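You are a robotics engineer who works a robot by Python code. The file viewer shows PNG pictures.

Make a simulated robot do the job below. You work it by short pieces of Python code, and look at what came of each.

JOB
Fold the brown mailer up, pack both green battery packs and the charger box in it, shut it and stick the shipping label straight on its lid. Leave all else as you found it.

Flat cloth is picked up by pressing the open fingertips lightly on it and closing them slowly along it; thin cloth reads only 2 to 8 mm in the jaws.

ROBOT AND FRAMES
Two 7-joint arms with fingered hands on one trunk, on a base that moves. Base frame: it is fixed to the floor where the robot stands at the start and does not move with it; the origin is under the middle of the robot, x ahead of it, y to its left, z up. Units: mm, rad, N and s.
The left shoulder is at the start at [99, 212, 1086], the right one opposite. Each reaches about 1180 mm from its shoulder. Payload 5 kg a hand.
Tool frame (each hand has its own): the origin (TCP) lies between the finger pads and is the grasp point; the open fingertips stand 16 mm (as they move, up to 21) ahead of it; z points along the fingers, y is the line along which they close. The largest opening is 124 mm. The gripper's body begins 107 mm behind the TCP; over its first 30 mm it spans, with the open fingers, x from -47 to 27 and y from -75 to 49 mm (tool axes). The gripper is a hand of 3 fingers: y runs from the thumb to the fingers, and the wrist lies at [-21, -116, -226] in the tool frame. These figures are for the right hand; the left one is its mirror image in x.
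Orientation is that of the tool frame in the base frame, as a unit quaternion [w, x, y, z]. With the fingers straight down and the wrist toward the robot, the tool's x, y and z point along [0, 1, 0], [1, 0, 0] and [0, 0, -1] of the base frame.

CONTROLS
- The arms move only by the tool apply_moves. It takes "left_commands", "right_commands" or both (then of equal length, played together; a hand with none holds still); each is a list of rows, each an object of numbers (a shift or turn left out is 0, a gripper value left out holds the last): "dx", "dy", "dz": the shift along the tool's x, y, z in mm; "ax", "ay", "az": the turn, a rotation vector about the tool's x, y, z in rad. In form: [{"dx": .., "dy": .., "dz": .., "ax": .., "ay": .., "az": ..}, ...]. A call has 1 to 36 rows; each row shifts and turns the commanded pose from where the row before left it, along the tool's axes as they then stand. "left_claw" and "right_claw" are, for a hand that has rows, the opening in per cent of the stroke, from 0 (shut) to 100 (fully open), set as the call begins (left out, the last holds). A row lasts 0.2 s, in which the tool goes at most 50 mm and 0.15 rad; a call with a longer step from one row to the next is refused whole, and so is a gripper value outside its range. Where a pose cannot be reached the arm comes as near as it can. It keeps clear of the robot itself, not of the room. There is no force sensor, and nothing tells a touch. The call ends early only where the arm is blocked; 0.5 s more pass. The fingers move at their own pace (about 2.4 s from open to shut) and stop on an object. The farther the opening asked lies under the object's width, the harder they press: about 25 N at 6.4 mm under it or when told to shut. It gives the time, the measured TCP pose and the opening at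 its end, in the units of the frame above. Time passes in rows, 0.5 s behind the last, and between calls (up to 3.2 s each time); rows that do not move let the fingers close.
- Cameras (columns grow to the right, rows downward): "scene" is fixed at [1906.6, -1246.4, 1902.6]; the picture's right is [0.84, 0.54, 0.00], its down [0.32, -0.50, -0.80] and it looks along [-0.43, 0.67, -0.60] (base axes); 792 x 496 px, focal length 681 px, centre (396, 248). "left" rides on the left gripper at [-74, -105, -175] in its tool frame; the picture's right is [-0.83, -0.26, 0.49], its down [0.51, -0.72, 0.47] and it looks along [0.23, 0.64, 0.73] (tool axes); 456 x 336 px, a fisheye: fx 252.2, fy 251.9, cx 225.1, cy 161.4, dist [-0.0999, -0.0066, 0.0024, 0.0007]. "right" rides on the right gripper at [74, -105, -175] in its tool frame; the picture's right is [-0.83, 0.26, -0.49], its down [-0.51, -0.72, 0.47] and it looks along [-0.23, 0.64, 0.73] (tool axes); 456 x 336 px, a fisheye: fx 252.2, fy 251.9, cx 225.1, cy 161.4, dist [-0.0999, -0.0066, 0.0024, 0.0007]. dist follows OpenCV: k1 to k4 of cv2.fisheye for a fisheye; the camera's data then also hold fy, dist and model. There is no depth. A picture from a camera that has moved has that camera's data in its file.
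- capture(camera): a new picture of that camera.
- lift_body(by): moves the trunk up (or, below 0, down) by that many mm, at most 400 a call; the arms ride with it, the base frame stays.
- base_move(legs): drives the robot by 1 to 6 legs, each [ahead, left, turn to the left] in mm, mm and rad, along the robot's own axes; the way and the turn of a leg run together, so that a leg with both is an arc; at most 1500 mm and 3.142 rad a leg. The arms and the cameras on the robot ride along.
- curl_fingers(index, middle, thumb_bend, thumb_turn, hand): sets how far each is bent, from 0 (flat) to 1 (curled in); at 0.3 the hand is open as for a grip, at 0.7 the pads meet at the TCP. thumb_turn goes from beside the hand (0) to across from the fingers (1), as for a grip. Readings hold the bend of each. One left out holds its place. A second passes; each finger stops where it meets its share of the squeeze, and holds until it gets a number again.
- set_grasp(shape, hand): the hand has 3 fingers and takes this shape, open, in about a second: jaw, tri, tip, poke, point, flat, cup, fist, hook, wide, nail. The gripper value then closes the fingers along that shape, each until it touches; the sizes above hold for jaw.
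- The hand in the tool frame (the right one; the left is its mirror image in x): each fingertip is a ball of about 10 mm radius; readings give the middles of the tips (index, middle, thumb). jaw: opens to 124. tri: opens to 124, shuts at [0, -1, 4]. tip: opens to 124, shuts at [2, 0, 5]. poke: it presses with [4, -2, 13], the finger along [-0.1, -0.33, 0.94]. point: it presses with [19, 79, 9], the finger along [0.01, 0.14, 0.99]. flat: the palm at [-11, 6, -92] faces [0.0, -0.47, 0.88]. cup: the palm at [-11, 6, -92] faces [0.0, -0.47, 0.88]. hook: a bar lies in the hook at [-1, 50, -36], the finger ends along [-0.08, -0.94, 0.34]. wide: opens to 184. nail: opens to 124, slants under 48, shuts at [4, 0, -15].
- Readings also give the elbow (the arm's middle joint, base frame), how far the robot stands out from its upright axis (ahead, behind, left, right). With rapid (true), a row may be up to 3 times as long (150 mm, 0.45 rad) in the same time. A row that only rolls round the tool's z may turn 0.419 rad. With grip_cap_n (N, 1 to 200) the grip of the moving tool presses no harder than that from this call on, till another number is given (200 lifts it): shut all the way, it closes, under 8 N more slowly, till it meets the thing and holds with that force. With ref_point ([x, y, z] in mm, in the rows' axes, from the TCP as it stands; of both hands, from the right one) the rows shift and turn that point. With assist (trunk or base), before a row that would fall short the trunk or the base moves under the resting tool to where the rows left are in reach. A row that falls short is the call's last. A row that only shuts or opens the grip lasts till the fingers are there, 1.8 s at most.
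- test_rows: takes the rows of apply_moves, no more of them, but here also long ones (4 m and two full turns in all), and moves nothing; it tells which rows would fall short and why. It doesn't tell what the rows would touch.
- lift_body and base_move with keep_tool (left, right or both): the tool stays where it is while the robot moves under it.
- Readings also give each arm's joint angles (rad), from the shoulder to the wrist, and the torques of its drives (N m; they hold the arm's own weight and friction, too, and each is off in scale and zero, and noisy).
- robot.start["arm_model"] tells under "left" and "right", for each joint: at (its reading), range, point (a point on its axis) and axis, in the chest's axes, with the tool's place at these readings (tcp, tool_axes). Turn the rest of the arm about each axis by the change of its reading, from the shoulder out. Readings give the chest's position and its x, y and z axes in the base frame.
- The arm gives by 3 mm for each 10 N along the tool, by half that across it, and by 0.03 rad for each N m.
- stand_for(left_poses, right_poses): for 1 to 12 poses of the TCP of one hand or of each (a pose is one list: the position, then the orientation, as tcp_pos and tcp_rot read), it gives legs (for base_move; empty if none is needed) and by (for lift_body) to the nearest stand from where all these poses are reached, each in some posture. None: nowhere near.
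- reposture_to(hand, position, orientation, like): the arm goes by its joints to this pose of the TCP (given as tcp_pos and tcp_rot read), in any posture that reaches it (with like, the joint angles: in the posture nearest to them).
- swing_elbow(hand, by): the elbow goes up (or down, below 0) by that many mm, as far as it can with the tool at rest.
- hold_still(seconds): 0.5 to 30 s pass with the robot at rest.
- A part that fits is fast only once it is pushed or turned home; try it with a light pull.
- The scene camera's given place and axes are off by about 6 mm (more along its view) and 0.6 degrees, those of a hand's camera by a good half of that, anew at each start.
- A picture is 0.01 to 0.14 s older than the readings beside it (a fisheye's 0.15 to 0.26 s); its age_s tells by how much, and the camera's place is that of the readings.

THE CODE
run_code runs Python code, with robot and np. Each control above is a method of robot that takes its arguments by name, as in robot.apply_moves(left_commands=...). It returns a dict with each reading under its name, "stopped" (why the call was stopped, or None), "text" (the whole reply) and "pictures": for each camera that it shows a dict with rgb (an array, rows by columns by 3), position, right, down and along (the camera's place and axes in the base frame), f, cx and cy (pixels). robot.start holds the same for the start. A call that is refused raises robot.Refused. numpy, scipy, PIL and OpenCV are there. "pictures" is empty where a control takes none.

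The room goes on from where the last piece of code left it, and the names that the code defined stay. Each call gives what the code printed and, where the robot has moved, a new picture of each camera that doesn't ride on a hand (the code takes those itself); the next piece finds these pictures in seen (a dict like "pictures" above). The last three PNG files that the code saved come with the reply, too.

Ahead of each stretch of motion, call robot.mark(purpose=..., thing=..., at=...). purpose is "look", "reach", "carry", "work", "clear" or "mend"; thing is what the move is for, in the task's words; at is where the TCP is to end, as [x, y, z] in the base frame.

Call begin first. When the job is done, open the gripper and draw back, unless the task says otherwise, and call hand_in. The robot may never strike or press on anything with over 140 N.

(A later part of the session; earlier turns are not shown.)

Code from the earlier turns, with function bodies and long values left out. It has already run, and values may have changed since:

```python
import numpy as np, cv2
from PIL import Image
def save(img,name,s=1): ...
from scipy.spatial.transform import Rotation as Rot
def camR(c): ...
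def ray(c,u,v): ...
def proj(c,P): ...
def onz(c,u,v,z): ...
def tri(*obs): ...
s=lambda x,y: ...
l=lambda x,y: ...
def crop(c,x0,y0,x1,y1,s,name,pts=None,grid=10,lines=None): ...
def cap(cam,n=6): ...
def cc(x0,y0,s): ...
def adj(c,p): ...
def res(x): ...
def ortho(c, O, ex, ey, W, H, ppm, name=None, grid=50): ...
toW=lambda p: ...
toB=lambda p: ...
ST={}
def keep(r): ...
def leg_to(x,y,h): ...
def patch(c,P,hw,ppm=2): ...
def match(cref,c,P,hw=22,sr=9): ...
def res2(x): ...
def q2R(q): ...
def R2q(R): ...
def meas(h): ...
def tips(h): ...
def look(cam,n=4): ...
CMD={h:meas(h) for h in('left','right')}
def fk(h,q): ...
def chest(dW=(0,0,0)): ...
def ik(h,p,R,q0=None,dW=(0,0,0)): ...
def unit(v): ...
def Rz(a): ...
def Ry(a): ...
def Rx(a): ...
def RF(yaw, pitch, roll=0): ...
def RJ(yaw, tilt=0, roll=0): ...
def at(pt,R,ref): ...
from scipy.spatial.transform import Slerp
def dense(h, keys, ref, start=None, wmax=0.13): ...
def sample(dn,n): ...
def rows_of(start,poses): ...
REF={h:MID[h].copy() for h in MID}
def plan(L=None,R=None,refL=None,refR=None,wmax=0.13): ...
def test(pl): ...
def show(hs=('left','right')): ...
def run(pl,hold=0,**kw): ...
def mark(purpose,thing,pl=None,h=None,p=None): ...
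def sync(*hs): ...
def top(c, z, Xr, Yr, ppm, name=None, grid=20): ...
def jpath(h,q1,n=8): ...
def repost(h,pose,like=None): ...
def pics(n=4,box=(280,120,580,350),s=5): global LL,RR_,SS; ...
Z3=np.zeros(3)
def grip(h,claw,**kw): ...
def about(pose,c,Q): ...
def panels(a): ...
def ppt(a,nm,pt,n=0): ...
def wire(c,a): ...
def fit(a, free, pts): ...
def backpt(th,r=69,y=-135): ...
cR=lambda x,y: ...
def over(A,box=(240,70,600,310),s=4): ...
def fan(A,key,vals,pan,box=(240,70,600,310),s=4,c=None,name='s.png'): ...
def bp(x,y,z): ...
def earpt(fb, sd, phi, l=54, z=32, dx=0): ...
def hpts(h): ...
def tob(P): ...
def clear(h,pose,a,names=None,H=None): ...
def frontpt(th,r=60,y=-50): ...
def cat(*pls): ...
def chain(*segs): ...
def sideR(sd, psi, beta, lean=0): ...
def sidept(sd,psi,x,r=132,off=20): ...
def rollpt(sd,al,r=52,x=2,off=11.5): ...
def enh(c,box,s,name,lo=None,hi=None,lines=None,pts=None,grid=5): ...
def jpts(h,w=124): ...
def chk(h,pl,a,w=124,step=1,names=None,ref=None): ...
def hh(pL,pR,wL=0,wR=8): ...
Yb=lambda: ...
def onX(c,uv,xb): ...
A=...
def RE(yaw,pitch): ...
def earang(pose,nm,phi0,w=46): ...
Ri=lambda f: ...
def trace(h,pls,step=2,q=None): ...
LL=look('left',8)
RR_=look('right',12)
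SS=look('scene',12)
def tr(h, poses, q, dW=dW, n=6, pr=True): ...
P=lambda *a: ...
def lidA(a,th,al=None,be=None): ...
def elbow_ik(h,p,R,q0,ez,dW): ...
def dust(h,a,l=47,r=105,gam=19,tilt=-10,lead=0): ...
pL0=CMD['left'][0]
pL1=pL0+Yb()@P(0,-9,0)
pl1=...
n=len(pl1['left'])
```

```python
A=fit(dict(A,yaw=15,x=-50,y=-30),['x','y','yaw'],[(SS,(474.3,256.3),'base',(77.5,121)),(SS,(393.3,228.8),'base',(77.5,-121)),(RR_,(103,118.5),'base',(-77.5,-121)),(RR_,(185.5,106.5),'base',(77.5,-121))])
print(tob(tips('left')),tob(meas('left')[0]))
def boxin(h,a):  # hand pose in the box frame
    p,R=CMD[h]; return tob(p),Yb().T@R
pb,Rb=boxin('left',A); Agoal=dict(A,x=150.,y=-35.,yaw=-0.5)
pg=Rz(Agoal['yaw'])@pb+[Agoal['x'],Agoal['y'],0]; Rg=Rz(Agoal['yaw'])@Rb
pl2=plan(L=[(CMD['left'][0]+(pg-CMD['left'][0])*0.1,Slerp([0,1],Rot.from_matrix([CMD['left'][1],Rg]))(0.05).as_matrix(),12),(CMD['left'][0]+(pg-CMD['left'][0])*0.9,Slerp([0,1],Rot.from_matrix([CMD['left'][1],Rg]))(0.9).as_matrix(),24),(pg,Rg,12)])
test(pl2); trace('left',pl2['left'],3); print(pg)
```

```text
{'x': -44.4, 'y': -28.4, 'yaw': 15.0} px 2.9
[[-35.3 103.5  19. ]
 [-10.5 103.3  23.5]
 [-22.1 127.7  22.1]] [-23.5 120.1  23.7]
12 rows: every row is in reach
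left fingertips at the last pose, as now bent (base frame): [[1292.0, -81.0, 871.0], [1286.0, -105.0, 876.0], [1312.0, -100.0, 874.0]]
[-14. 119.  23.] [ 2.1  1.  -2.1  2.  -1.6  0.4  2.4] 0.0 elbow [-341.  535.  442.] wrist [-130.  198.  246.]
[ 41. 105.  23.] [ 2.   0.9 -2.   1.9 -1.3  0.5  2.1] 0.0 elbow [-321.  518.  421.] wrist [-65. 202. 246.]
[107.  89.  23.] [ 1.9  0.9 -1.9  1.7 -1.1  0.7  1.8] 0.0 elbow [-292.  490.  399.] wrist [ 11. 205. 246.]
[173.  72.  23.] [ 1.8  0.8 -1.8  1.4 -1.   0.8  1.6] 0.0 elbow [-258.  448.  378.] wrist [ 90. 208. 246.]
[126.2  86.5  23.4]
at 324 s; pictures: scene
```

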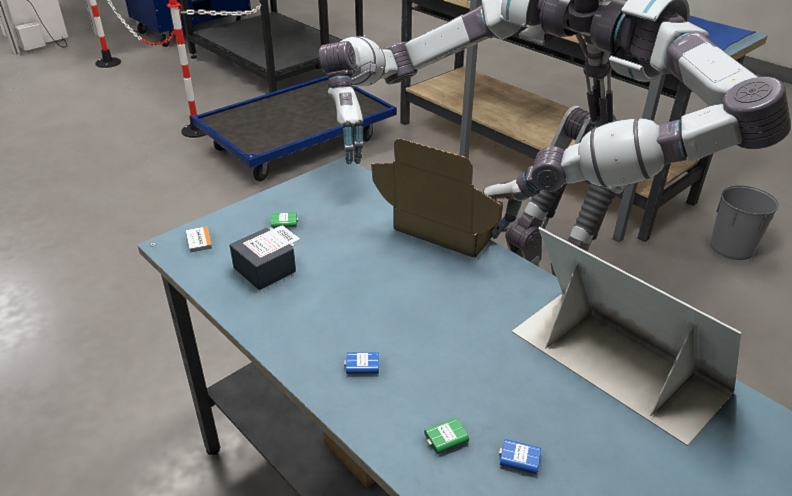

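```python
mark('carry','brown mailer',pl2,'left'); run(pl2)
A=dict(Agoal); pics(); over(A,(200,110,560,350))
```

```text
t 327.1 rows 12
left tcp [124.9  87.   26.3] off [-1.2  0.6  2.9] rot mrad [-3.  -3.4  6.8] ref off [-1.2  0.6  2.9] w 10.8 [0.67, 0.68, 0.68, 1.0]
   tips [[113.7, 71.5, 21.6], [136.9, 71.6, 25.5], [126.5, 95.5, 23.9]] elbow [-247.  435.  377.] q [1.847, 0.714, -1.775, 1.318, -0.927, 0.88, 1.525]
at 327 s; pictures: scene, s.png, l.png
```

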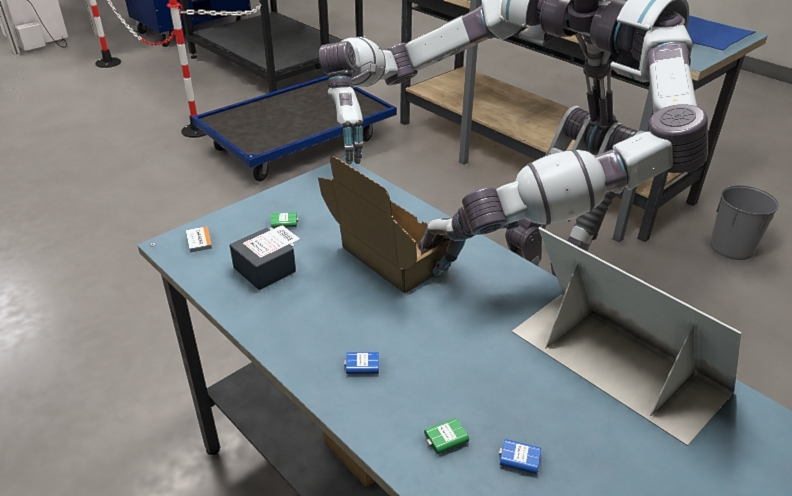

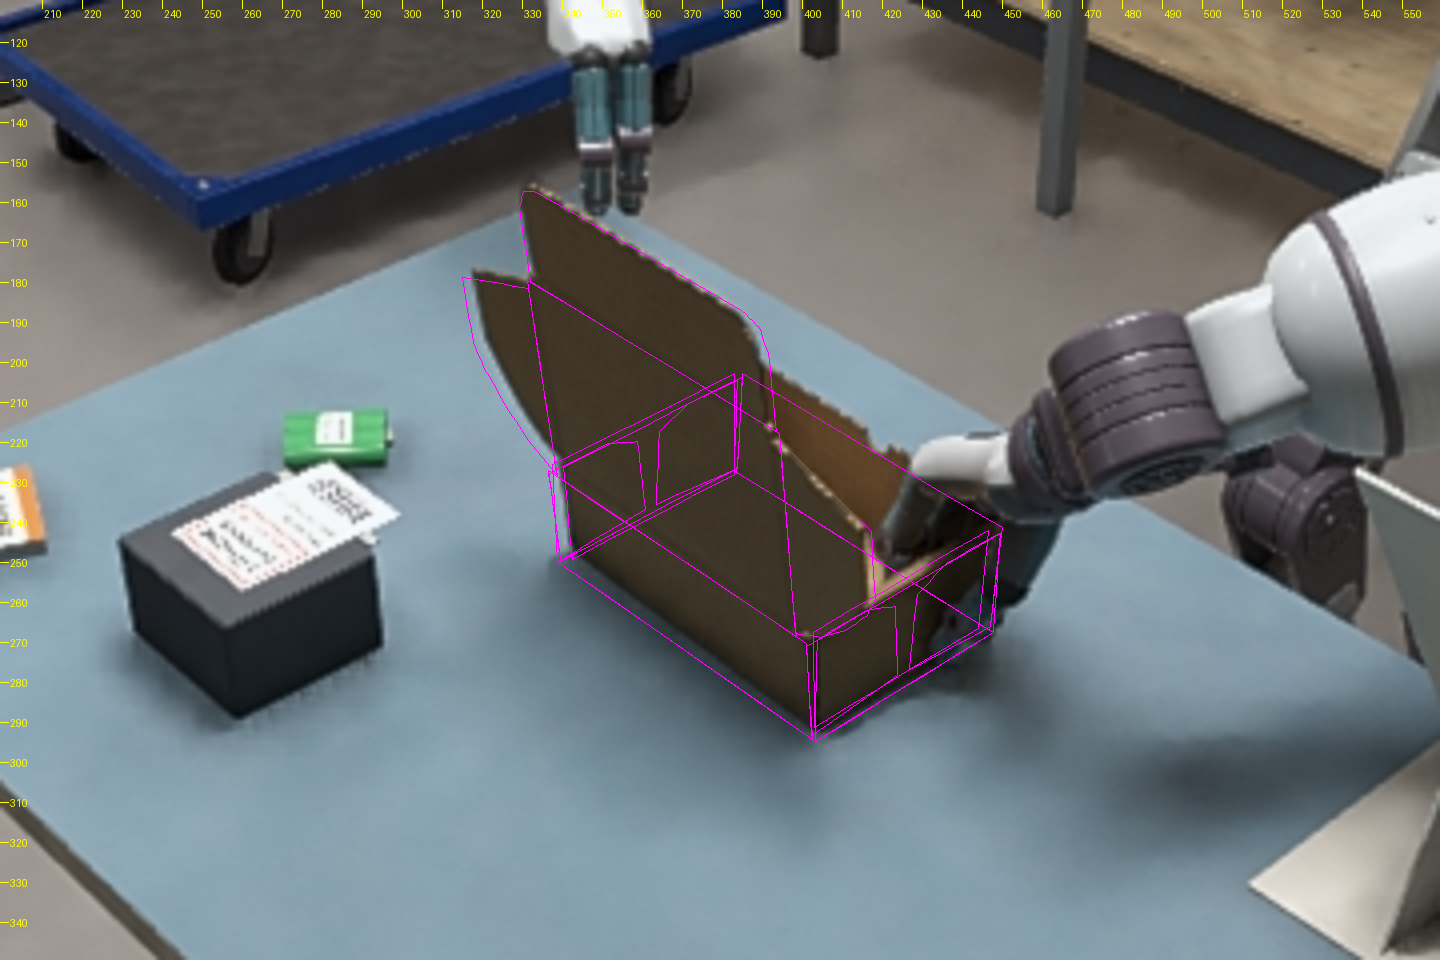

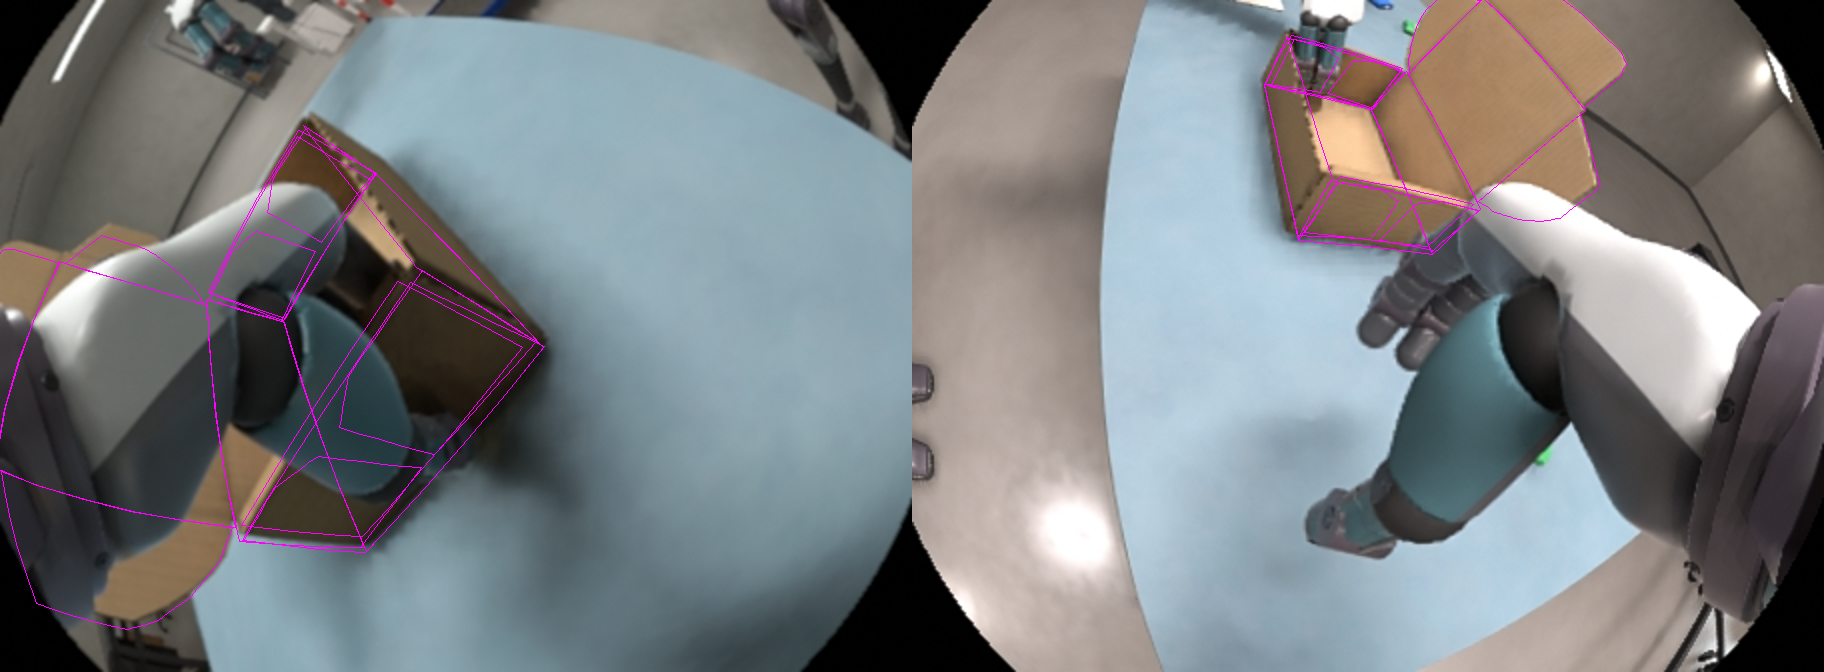

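```python
p0,R0=CMD['left']
pl3=chain(dict(L=[(p0+P(0,0,-2),None,0.7)]),dict(L=[(p0+P(-2,-1,75),None,25),(P(112,130,170),None,42),(P(95,205,260),RJ(-95),42)]))
chk('left',pl3,A,37,1); test(pl3); trace('left',pl3['left'],3)
mark('clear','brown mailer',pl3,'left'); run(pl3,left_claw=32)
```

```text
[-25. 121.  23.] [('base', 5, 0), ('F', 6, 2), ('IL', 6, 0)] low 6
[-25. 121.  22.] [('base', 5, 0), ('F', 6, 2), ('IL', 6, 0)] low 5
[-25. 121.  21.] [('base', 4, 0), ('F', 6, 2), ('IL', 6, 0)] low 5
[-25. 120.  46.] [('IL', 7, 0), ('FL', 11, 0), ('F', 13, 2)] low 29
[-26. 120.  71.] [('IL', 7, 0), ('FL', 11, 0), ('OL', 14, 0)] low 54
[-27. 120.  96.] [('IL', 11, 0), ('FL', 16, 0), ('OL', 17, 0)] low 79
[-32. 135. 132.] [('OL', 38, 0), ('IL', 38, 0), ('FL', 41, 0)] low 115
[-38. 161. 165.] [('OL', 71, 0), ('IL', 73, 0), ('FL', 75, 0)] low 148
[-45. 185. 198.] [('OL', 110, 0), ('IL', 113, 0), ('F', 114, 0)] low 182
[-51. 212. 230.] [('DL', 126, 4), ('lid', 142, 5), ('tuck', 143, 5)] low 214
[-57. 240. 260.] [('DL', 143, 4), ('tuck', 157, 6), ('lid', 164, 5)] low 246
11 rows: every row is in reach
left fingertips at the last pose, as now bent (base frame): [[1413.0, -81.0, 1110.0], [1411.0, -104.0, 1108.0], [1436.0, -96.0, 1111.0]]
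[-25. 121.  23.] [ 1.8  0.7 -1.8  1.3 -0.9  0.9  1.5] 0.0 elbow [-245.  430.  377.] wrist [116. 209. 245.]
[-25. 120.  46.] [ 1.9  0.7 -1.8  1.3 -0.9  0.9  1.5] 0.0 elbow [-246.  434.  389.] wrist [116. 208. 269.]
[-32. 135. 132.] [ 2.   0.8 -1.8  1.4 -0.9  1.   1.6] 0.0 elbow [-260.  455.  431.] wrist [109. 223. 355.]
[-51. 212. 230.] [ 2.1  0.8 -1.8  1.4 -0.8  1.2  1.8] 0.0 elbow [-284.  479.  479.] wrist [118. 293. 455.]
t 330.8 rows 11
left tcp [ 95.  203.9 263.3] off [ 0.  -1.1  3.3] rot mrad [-6.7 -4.8  2. ] ref off [ 0.  -1.1  3.3] w 40.1 [0.57, 0.57, 0.57, 1.0]
   tips [[84.7, 175.4, 258.5], [107.6, 173.5, 259.4], [98.0, 234.2, 258.5]] elbow [-286.  476.  499.] q [2.183, 0.841, -1.796, 1.293, -0.799, 1.321, 1.85]
at 331 s; pictures: scene
```

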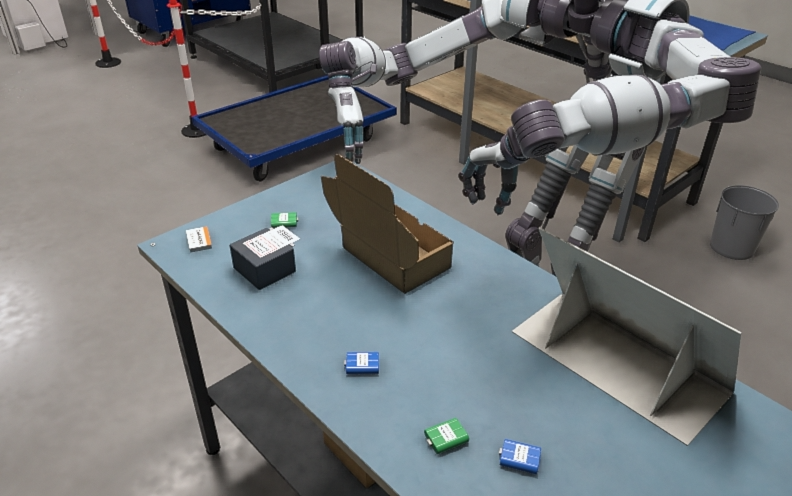

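```python
mark('reach','green battery packs',p=CMD['right'][0]); r=keep(robot.swing_elbow(hand='right',by=200)); show(['right'])
pics(8); A=dict(A,x=146.5); over(A,(280,140,480,310),7)
LL0,RR0,SS0=LL,RR_,SS
```

```text
right tcp [   4.8 -355.9  131.3] off [ 0.8 -1.9 -3.7] rot mrad [ 5.6 -1.   0.5] ref off [ 0.8 -1.9 -3.7] w 80.9 [0.44, 0.44, 0.44, 0.99]
   tips [[26.9, -310.8, 127.3], [46.4, -323.9, 126.6], [-25.4, -397.4, 127.1]] elbow [-424. -694.  384.] q [1.717, 1.134, -1.421, 1.784, 1.71, -0.915, -0.429]
at 333 s; pictures: scene, s.png, l.png
```

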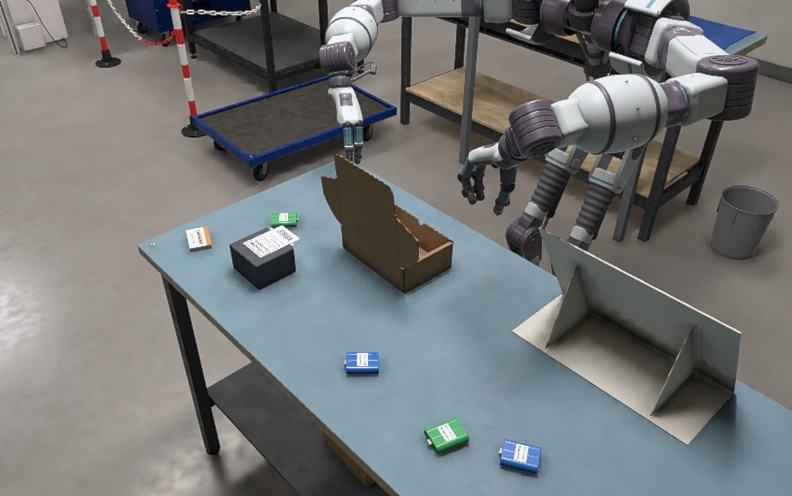

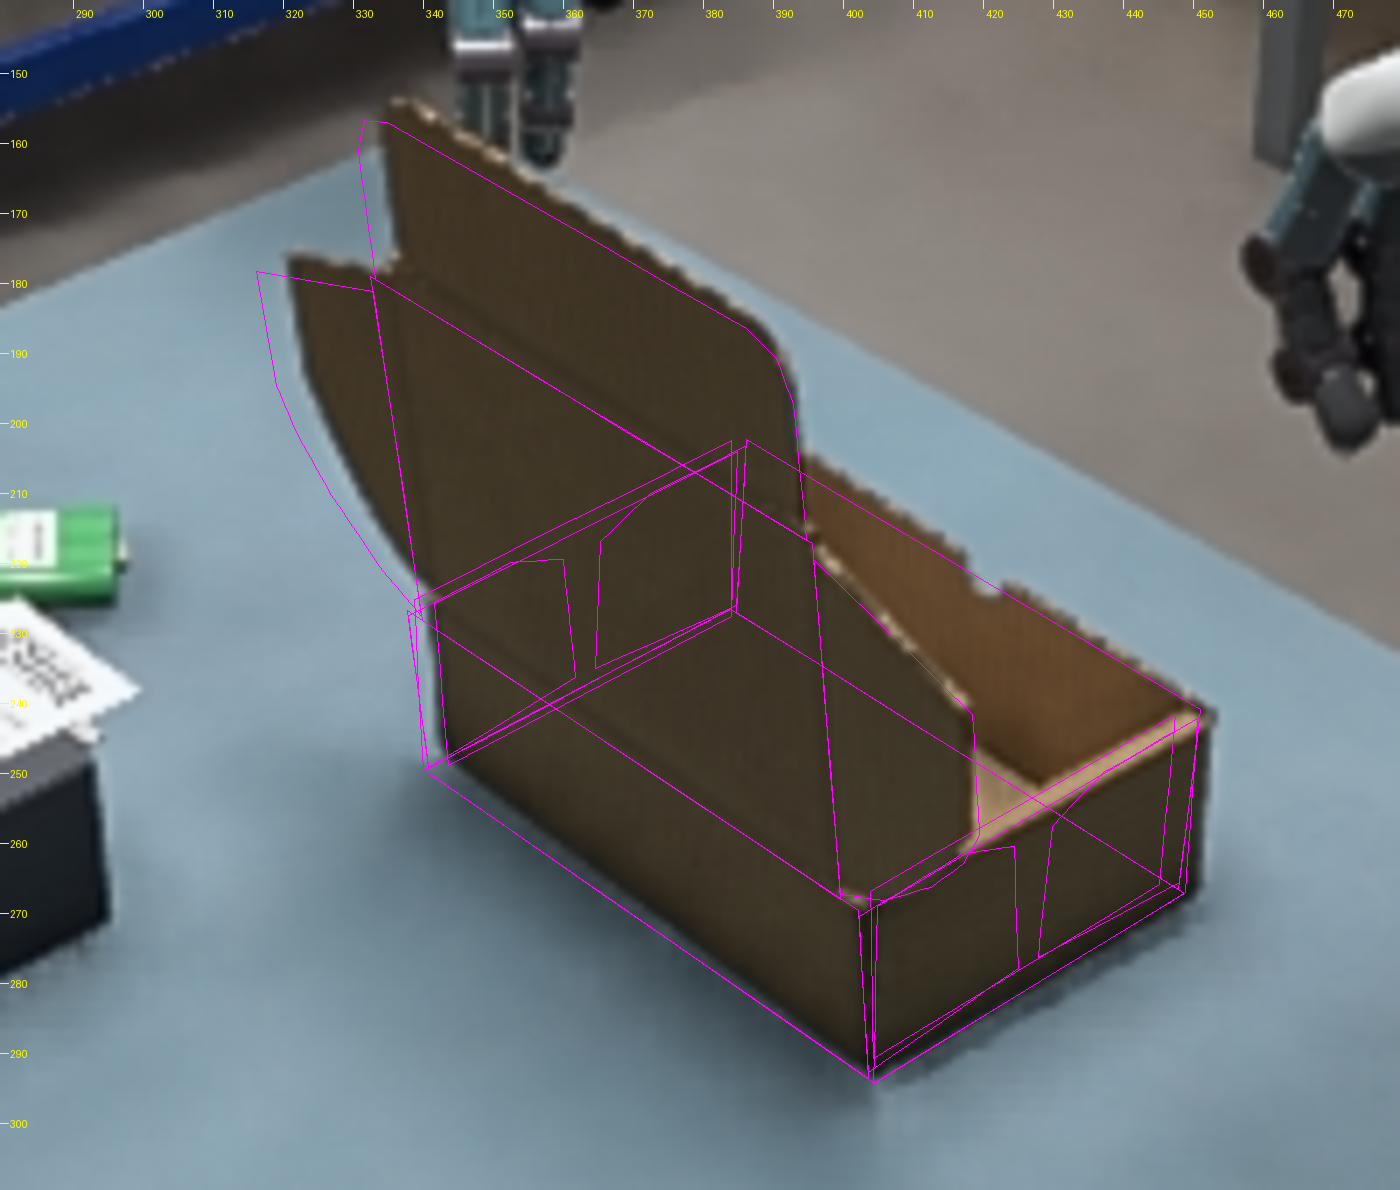

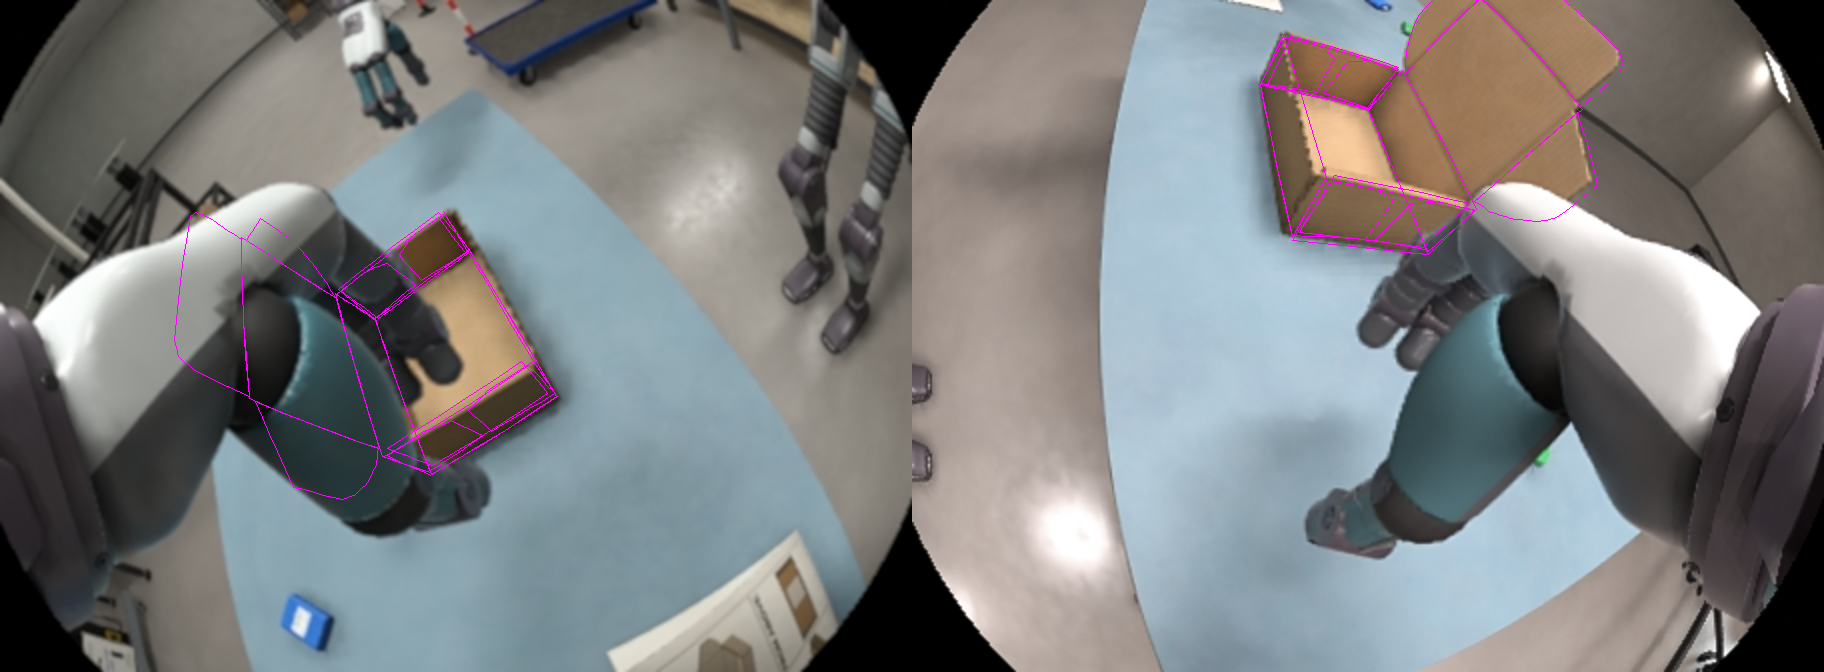

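```python
A=fit(A,['x','y','yaw','lid','F'],[(SS,(404,294),'base',(77.7,121)),(SS,(343,248),'base',(77.7,-120)),(SS,(450.5,267),'base',(-77.7,121)),(SS,(452.5,241.5),'F',(77,-118)),(SS,(320.5,176),'DR',(69,119)),(SS,(418,240.5),'DL',(69,-119)),(RR_,(189,117.5),'base',(-77.7,-121)),(RR_,(340,91),'DR',(69,119)),(LL,(227,105.5),'F',(77,118)),(LL,(278.5,198.5),'base',(-77.7,121))])
mark('reach','green battery packs',p=CMD['right'][0]+P(250,0,0))
r=keep(robot.base_move(legs=[[250,4,0]])); print(r['text'][:300]); sync(); show()
print(toW([*ST['robot x, y, heading'][:2],850]),ST['robot x, y, heading'])
pics(8); crop(RR_,0,0,456,336,3,'r.png')
```

```text
{'x': 144.6, 'y': -33.7, 'yaw': -2.0, 'lid': 1.4, 'F': 82.1} px 2.4
time_s: 335.8
left_tcp_pos: [1359.4, -344.7, 1111.9]
left_tcp_rot: [-0.001, -0.581, 0.814, -0.002]
left_gripper_width: 40.1
left_shape: jaw
left_bend: [0.57, 0.57, 0.57, 1.0]
left_fingertips: [[-7.9, 29.2, 4.9], [15.1, 29.2, 4.2], [0.4, -30.5, 4.6]]
left_joint angles: [2.171, 0.834, -1.803, 1.286, -
left tcp [353.3 200.7 261.9] off [0. 0. 0.] rot mrad [0. 0. 0.] ref off [0. 0. 0.] w 40.1 [0.57, 0.57, 0.57, 1.0]
   tips [[343.0, 172.3, 256.9], [366.0, 170.4, 257.7], [356.3, 231.1, 257.4]] elbow [-31. 475. 498.] q [2.171, 0.834, -1.803, 1.286, -0.801, 1.319, 1.848]
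right tcp [ 259.4 -357.5  131.7] off [0. 0. 0.] rot mrad [0. 0. 0.] ref off [0. 0. 0.] w 80.9 [0.44, 0.44, 0.44, 0.99]
   tips [[281.6, -312.4, 127.7], [301.1, -325.5, 127.0], [229.3, -399.0, 127.5]] elbow [-167. -694.  386.] q [1.716, 1.134, -1.419, 1.784, 1.71, -0.915, -0.429]
[-442.9  -56.2    0. ] [1305.3, 490.2, -1.836]
at 336 s; pictures: scene, l.png, s.png, r.png
```

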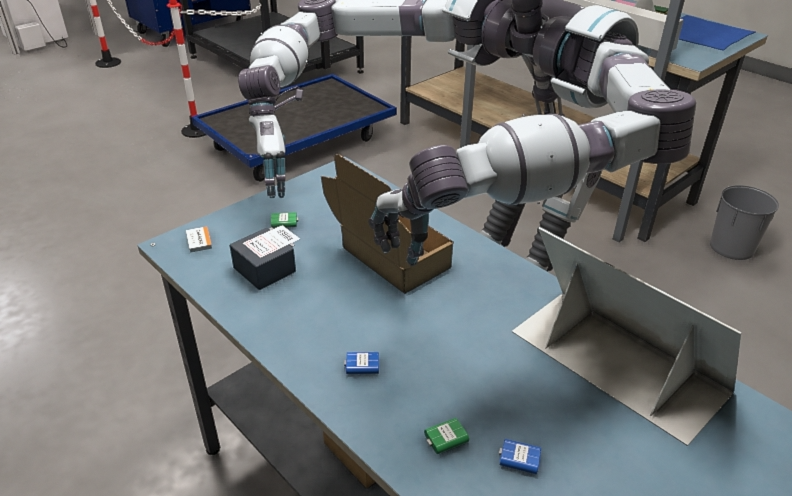

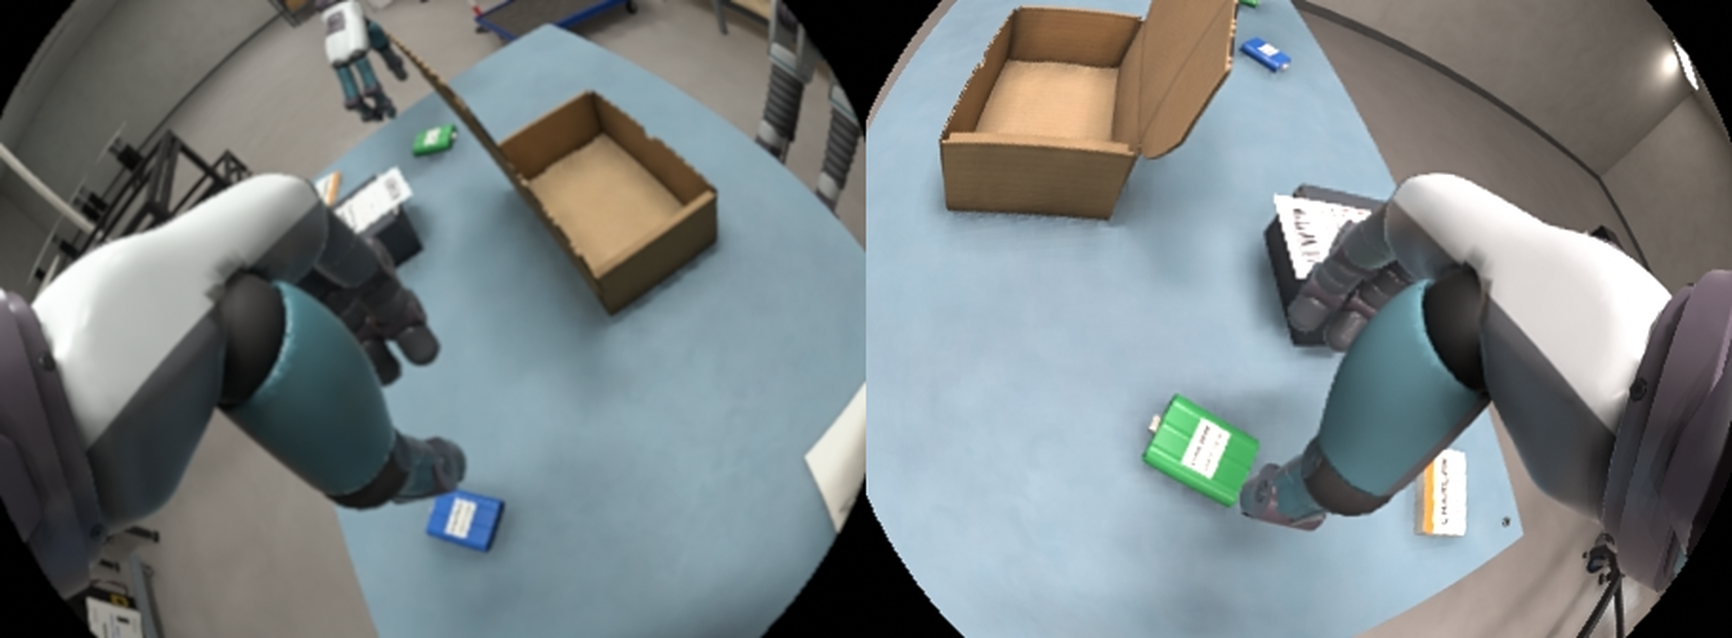

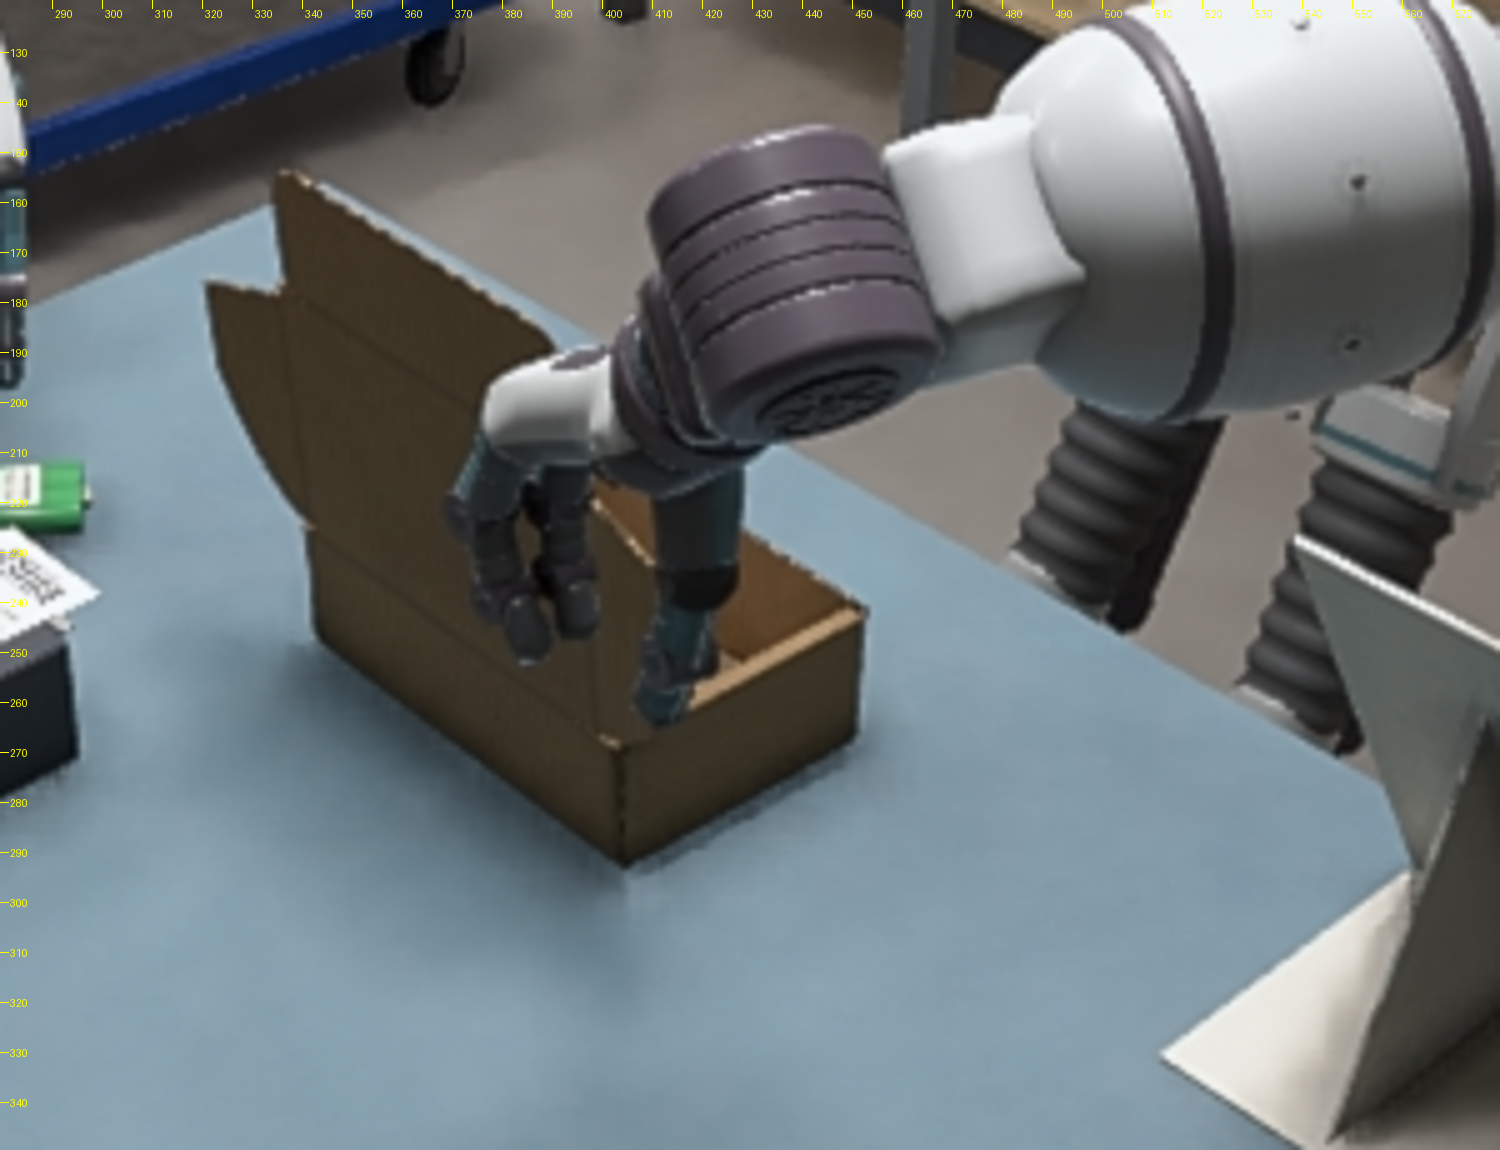

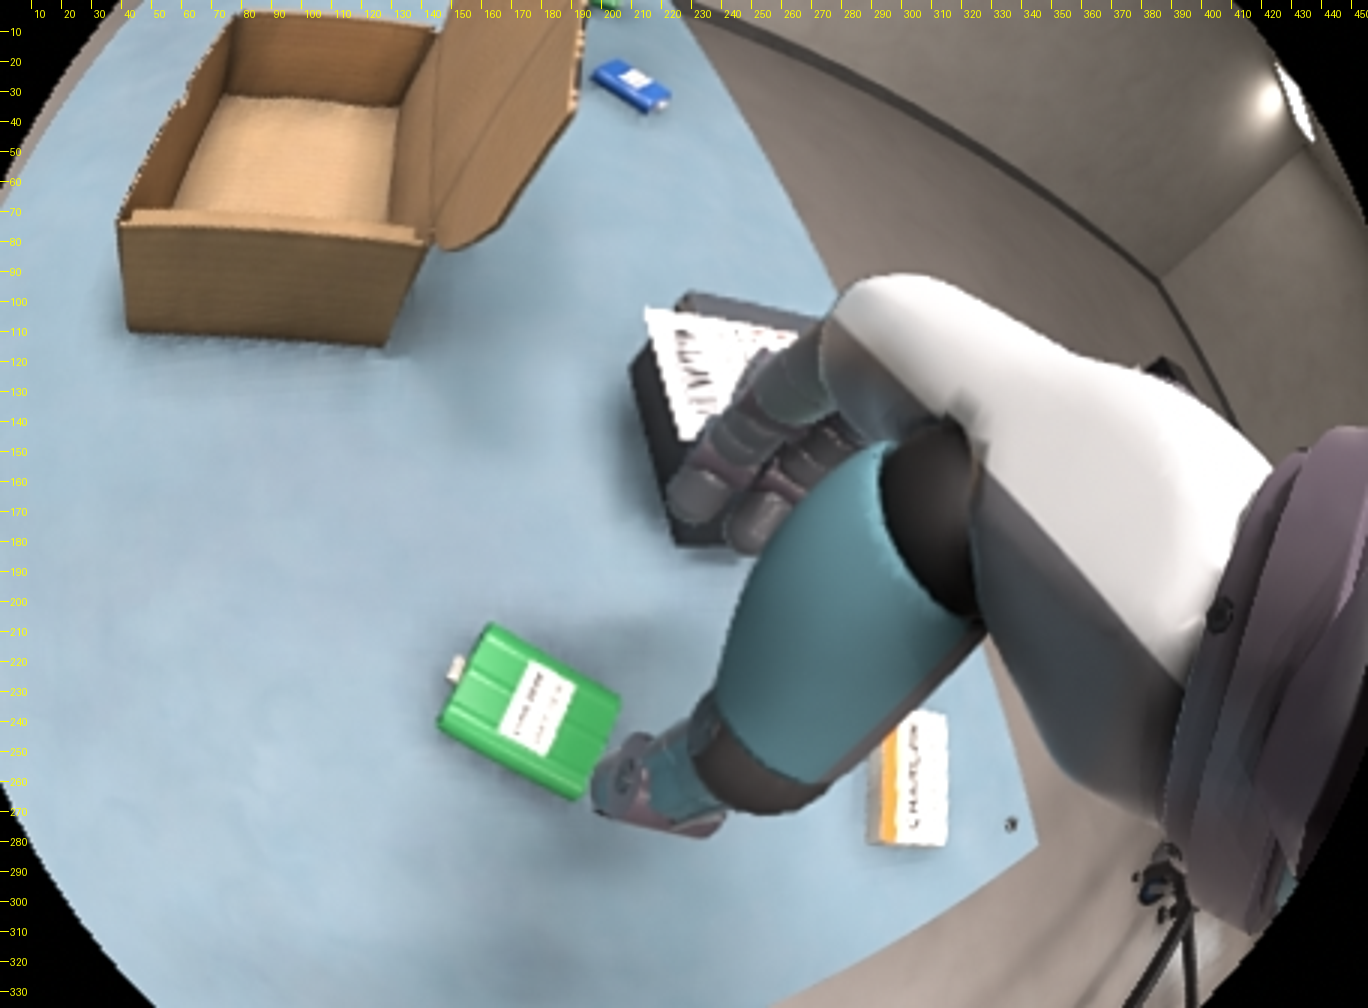

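```python
LL1,RR1,SS1=LL,RR_,SS
def T3(*o):
    p,e=tri(*o); return toW(p).round(1),e
print('pack1 label centre',T3((RR1,178.7,235.3),(SS1,283.0,216.4)))
print('charger',T3((RR1,315,281),(SS1,185.3,229.5)),T3((RR1,315,237),(SS1,188.8,248)),T3((RR1,294,280.5),(SS1,206.5,225.7)))
print('label',T3((RR1,214.5,102.3),(SS1,299.4,238)),T3((RR1,226,145.7),(SS1,282,224.7)))
ims=[top(RR1,16,(191,311),(-414,-294),4),top(RR1,12,(401,521),(-490,-370),4),top(RR1,72,(300,420),(-280,-160),4)]
Image.fromarray(np.hstack([np.array(i) for i in ims])).save('t.png')
crop(RR1,20,0,200,130,5,'a.png',lines=wire(RR1,A)); crop(LL1,240,30,400,175,5,'b.png',lines=wire(LL1,A))
```

```text
pack1 label centre (array([ 254.5, -354.6,   19. ]), [0.4, 0.4])
charger (array([ 475.2, -486.8,   13.8]), [0.1, 0.1]) (array([ 510.6, -407. ,   14.3]), [0.3, 0.3]) (array([ 425. , -465.7,   13.4]), [0.6, 0.6])
label (array([ 326.8, -180.2,   75.1]), [0.1, 0.1]) (array([ 323.6, -256.1,   74.6]), [0.2, 0.2])
at 336 s; pictures: t.png, a.png, b.png
```

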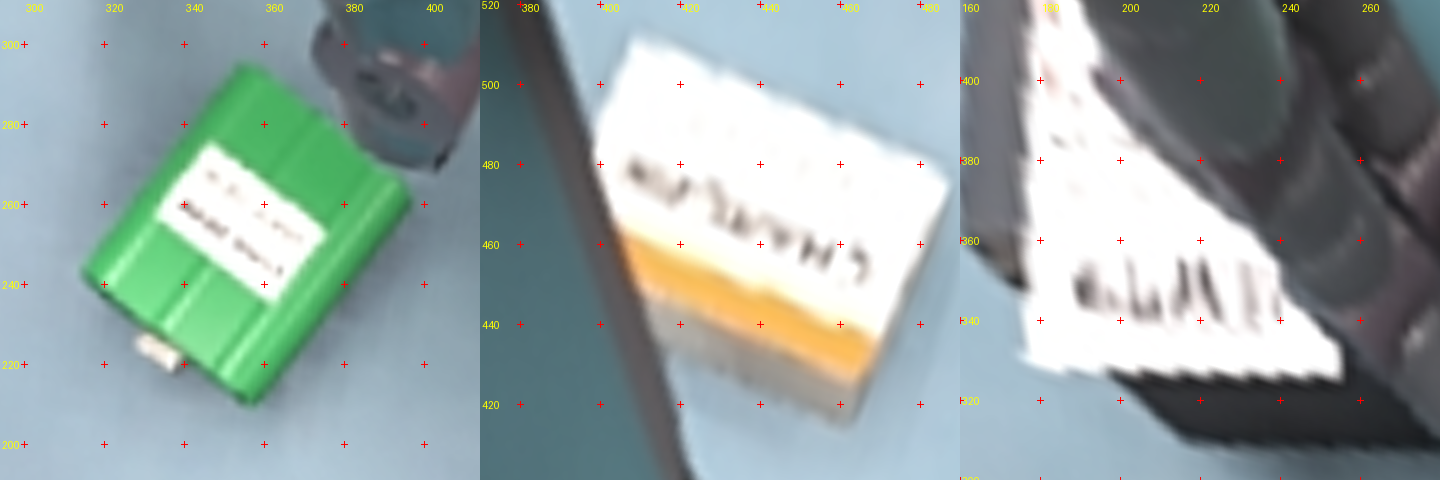

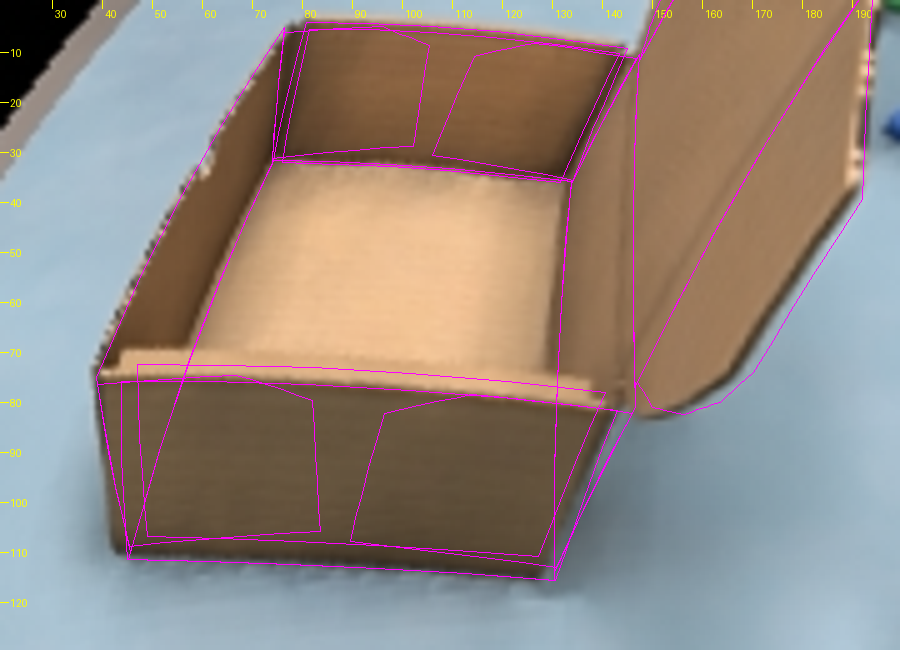

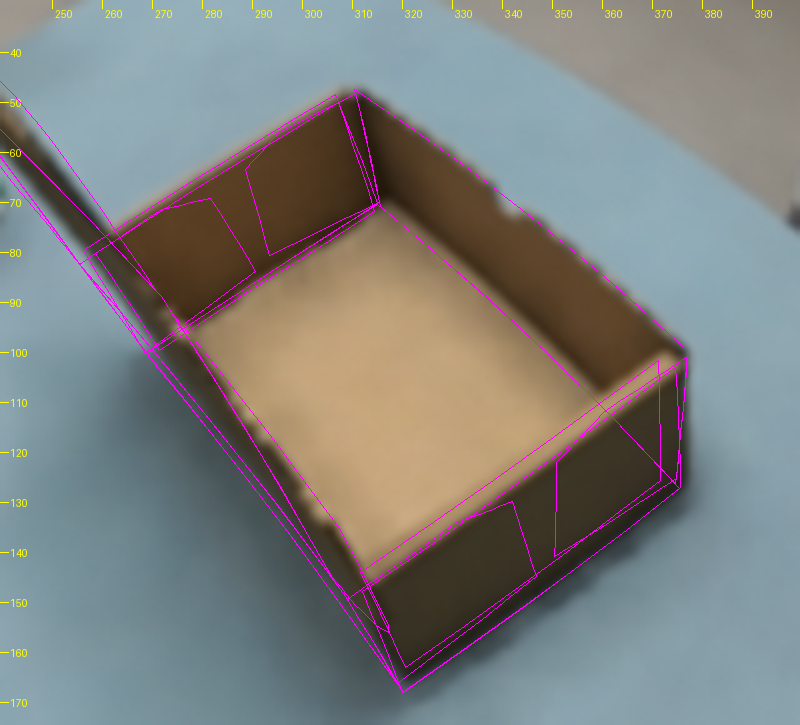

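```python
A=fit(A,['x','y','yaw','lid','F','B'],[(RR1,(42.3,110.3),'base',(-77,-121)),(RR1,(128,115),'base',(77,-121)),(RR1,(38.8,73.5),'F',(77,118)),(RR1,(144,78),'B',(76.5,-108.5)),(RR1,(77,5.5),'F',(77,-114)),(RR1,(74,31.5),'base',(-75,112)),(RR1,(132,35.5),'base',(75,112)),(RR1,(190.5,37),'DR',(69,119)),
  (LL1,(311,47.5),'F',(77,117)),(LL1,(377,100),'F',(77,-118)),(LL1,(376.5,127),'base',(-77,121)),(LL1,(320.5,167),'base',(77,121)),
  (SS0,(404,293.3),'base',(77.7,121)),(SS0,(343,248),'base',(77.7,-120)),(SS0,(450.5,267),'base',(-77.7,121)),(SS0,(452.5,241.5),'F',(77,-118)),(SS0,(320.5,176),'DR',(69,119)),(SS0,(418,240.5),'DL',(69,-119))])
hov=(P(455,437,125),RJ(73))
qT=elbow_ik('left',*hov,[2.1,.7,-2.0,1.1,1.2,-1.3,1.8],470,(0,0,0)); print(qT.round(2))
q0=np.array(ST['left_joint angles']); c,C=chest()
for s in np.linspace(0,1,9):
    a,B,pts=fk('left',q0+(qT-q0)*s); Pp,rad=jpts('left',40); Q=(a+Pp@B.T)@C.T+c
    print((C@a+c).round(),'el',(C@pts[3]+c).round(),'wr',(C@pts[5]+c).round(),'low',(Q[:,2]-rad).min().round(), min(v[0] for v in clear('left',(C@a+c,C@B),A,None,jpts('left',40)).values()))
q=tr('left',[hov,(P(457,439,17),RJ(73)),(P(440,420,130),RJ(70)),(P(250,240,170),RJ(35)),(P(140,130,140),RJ(10)),(P(138,10,125),RJ(-2)),(P(138,10,18),RJ(-2))],qT,(0,0,0))
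q=tr('right',[CMD['right'],(P(254,-354,17),RJ(53)),(P(230,-345,110),RJ(48)),(P(140,-230,135),RJ(15)),(P(136,-76,125),RJ(-2)),(P(136,-76,18),RJ(-2))],ST['right_joint angles'],(0,0,0))
```

```text
{'x': 141.2, 'y': -32.7, 'yaw': -2.6, 'lid': 1.4, 'F': 85.4, 'B': 84.5} px 2.1
[ 2.1  0.8 -2.   1.2  1.1 -1.4  1.8]
[353. 201. 263.] el [-29. 476. 500.] wr [383. 314. 489.] low 249.0 111
[414. 141. 288.] el [-26. 473. 496.] wr [387. 316. 471.] low 267.0 158
[484. 121. 322.] el [-23. 471. 493.] wr [390. 317. 453.] low 294.0 212
[553. 144. 344.] el [-20. 468. 489.] wr [393. 319. 436.] low 313.0 211
[607. 203. 340.] el [-18. 466. 485.] wr [396. 322. 418.] low 309.0 231
[629. 281. 305.] el [-15. 463. 482.] wr [398. 324. 401.] low 276.0 258
[610. 356. 245.] el [-13. 461. 478.] wr [399. 327. 384.] low 222.0 250
[549. 412. 178.] el [-10. 458. 474.] wr [400. 330. 367.] low 161.0 242
[455. 437. 125.] el [ -8. 456. 470.] wr [401. 333. 350.] low 111.0 235
[457. 439.  17.] [ 1.9  0.7 -2.   1.1  1.1 -1.3  1.9] 0.0 el [  8. 436. 417.] wr [403. 335. 242.]
[440. 420. 130.] [ 2.1  0.8 -2.   1.3  1.1 -1.4  1.8] 0.0 el [-19. 468. 477.] wr [380. 319. 355.]
[250. 240. 170.] [ 2.3  1.  -2.   2.1  0.9 -1.4  1.8] 0.0 el [-105.  541.  505.] wr [143. 191. 395.]
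[140. 130. 140.] [ 2.2  1.  -2.1  2.4  0.8 -1.3  1.7] 0.0 el [-97. 537. 495.] wr [ 22. 131. 365.]
[138.  10. 125.] [ 2.2  0.8 -2.   2.3  0.8 -1.3  1.8] 0.0 el [ -8. 452. 498.] wr [ 23.  35. 350.]
[138.  10.  18.] [ 2.   0.7 -2.1  2.3  0.6 -1.2  1.8] 0.0 el [  9. 436. 431.] wr [ 23.  35. 243.]
[ 254. -354.   17.] [ 1.6  1.1 -1.5  1.7  1.6 -0.7 -0.4] 0.0 el [-164. -687.  348.] wr [ 201. -459.  242.]
[ 230. -345.  110.] [ 1.7  1.2 -1.4  1.9  1.5 -0.8 -0.2] 0.0 el [-188. -705.  383.] wr [ 168. -445.  335.]
[ 140. -230.  135.] [ 1.6  1.1 -1.4  2.3  0.8 -1.2  1.1] 0.0 el [-152. -683.  363.] wr [  34. -281.  360.]
[136. -76. 125.] [ 1.6  0.6 -1.4  2.3  0.7 -1.7  1.6] 0.0 el [  -6. -534.  309.] wr [ 20. -93. 350.]
[136. -76.  18.] [ 1.5  0.6 -1.6  2.2  0.5 -1.6  1.6] 0.0 el [ -27. -534.  259.] wr [ 20. -93. 243.]
at 336 s; pictures: none, as the robot has not moved
```

```python
mark('reach','green battery pack',p=hov[0]); r=repost('left',hov,like=qT)
LL=look('left',8); SS=look('scene',8); crop(LL,0,0,456,336,3,'l.png'); save(np.array(top(LL,19,(397,517),(379,499),5)),'t.png',1); crop(SS,410,405,490,465,12,'s.png')
```

```text
left tcp [455.  437.9 125.6] off [-0.   0.9  0.6] rot mrad [-1.4  1.4 -0.1] ref off [-0.   0.9  0.6] w 40.1 [0.57, 0.57, 0.57, 1.0]
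   tips [[471.0, 463.5, 120.6], [449.0, 470.3, 121.4], [445.6, 408.9, 121.1]] elbow [ -9. 459. 457.] q [2.061, 0.787, -1.944, 1.183, 1.101, -1.417, 1.792]
at 341 s; pictures: scene, l.png, t.png, s.png
```

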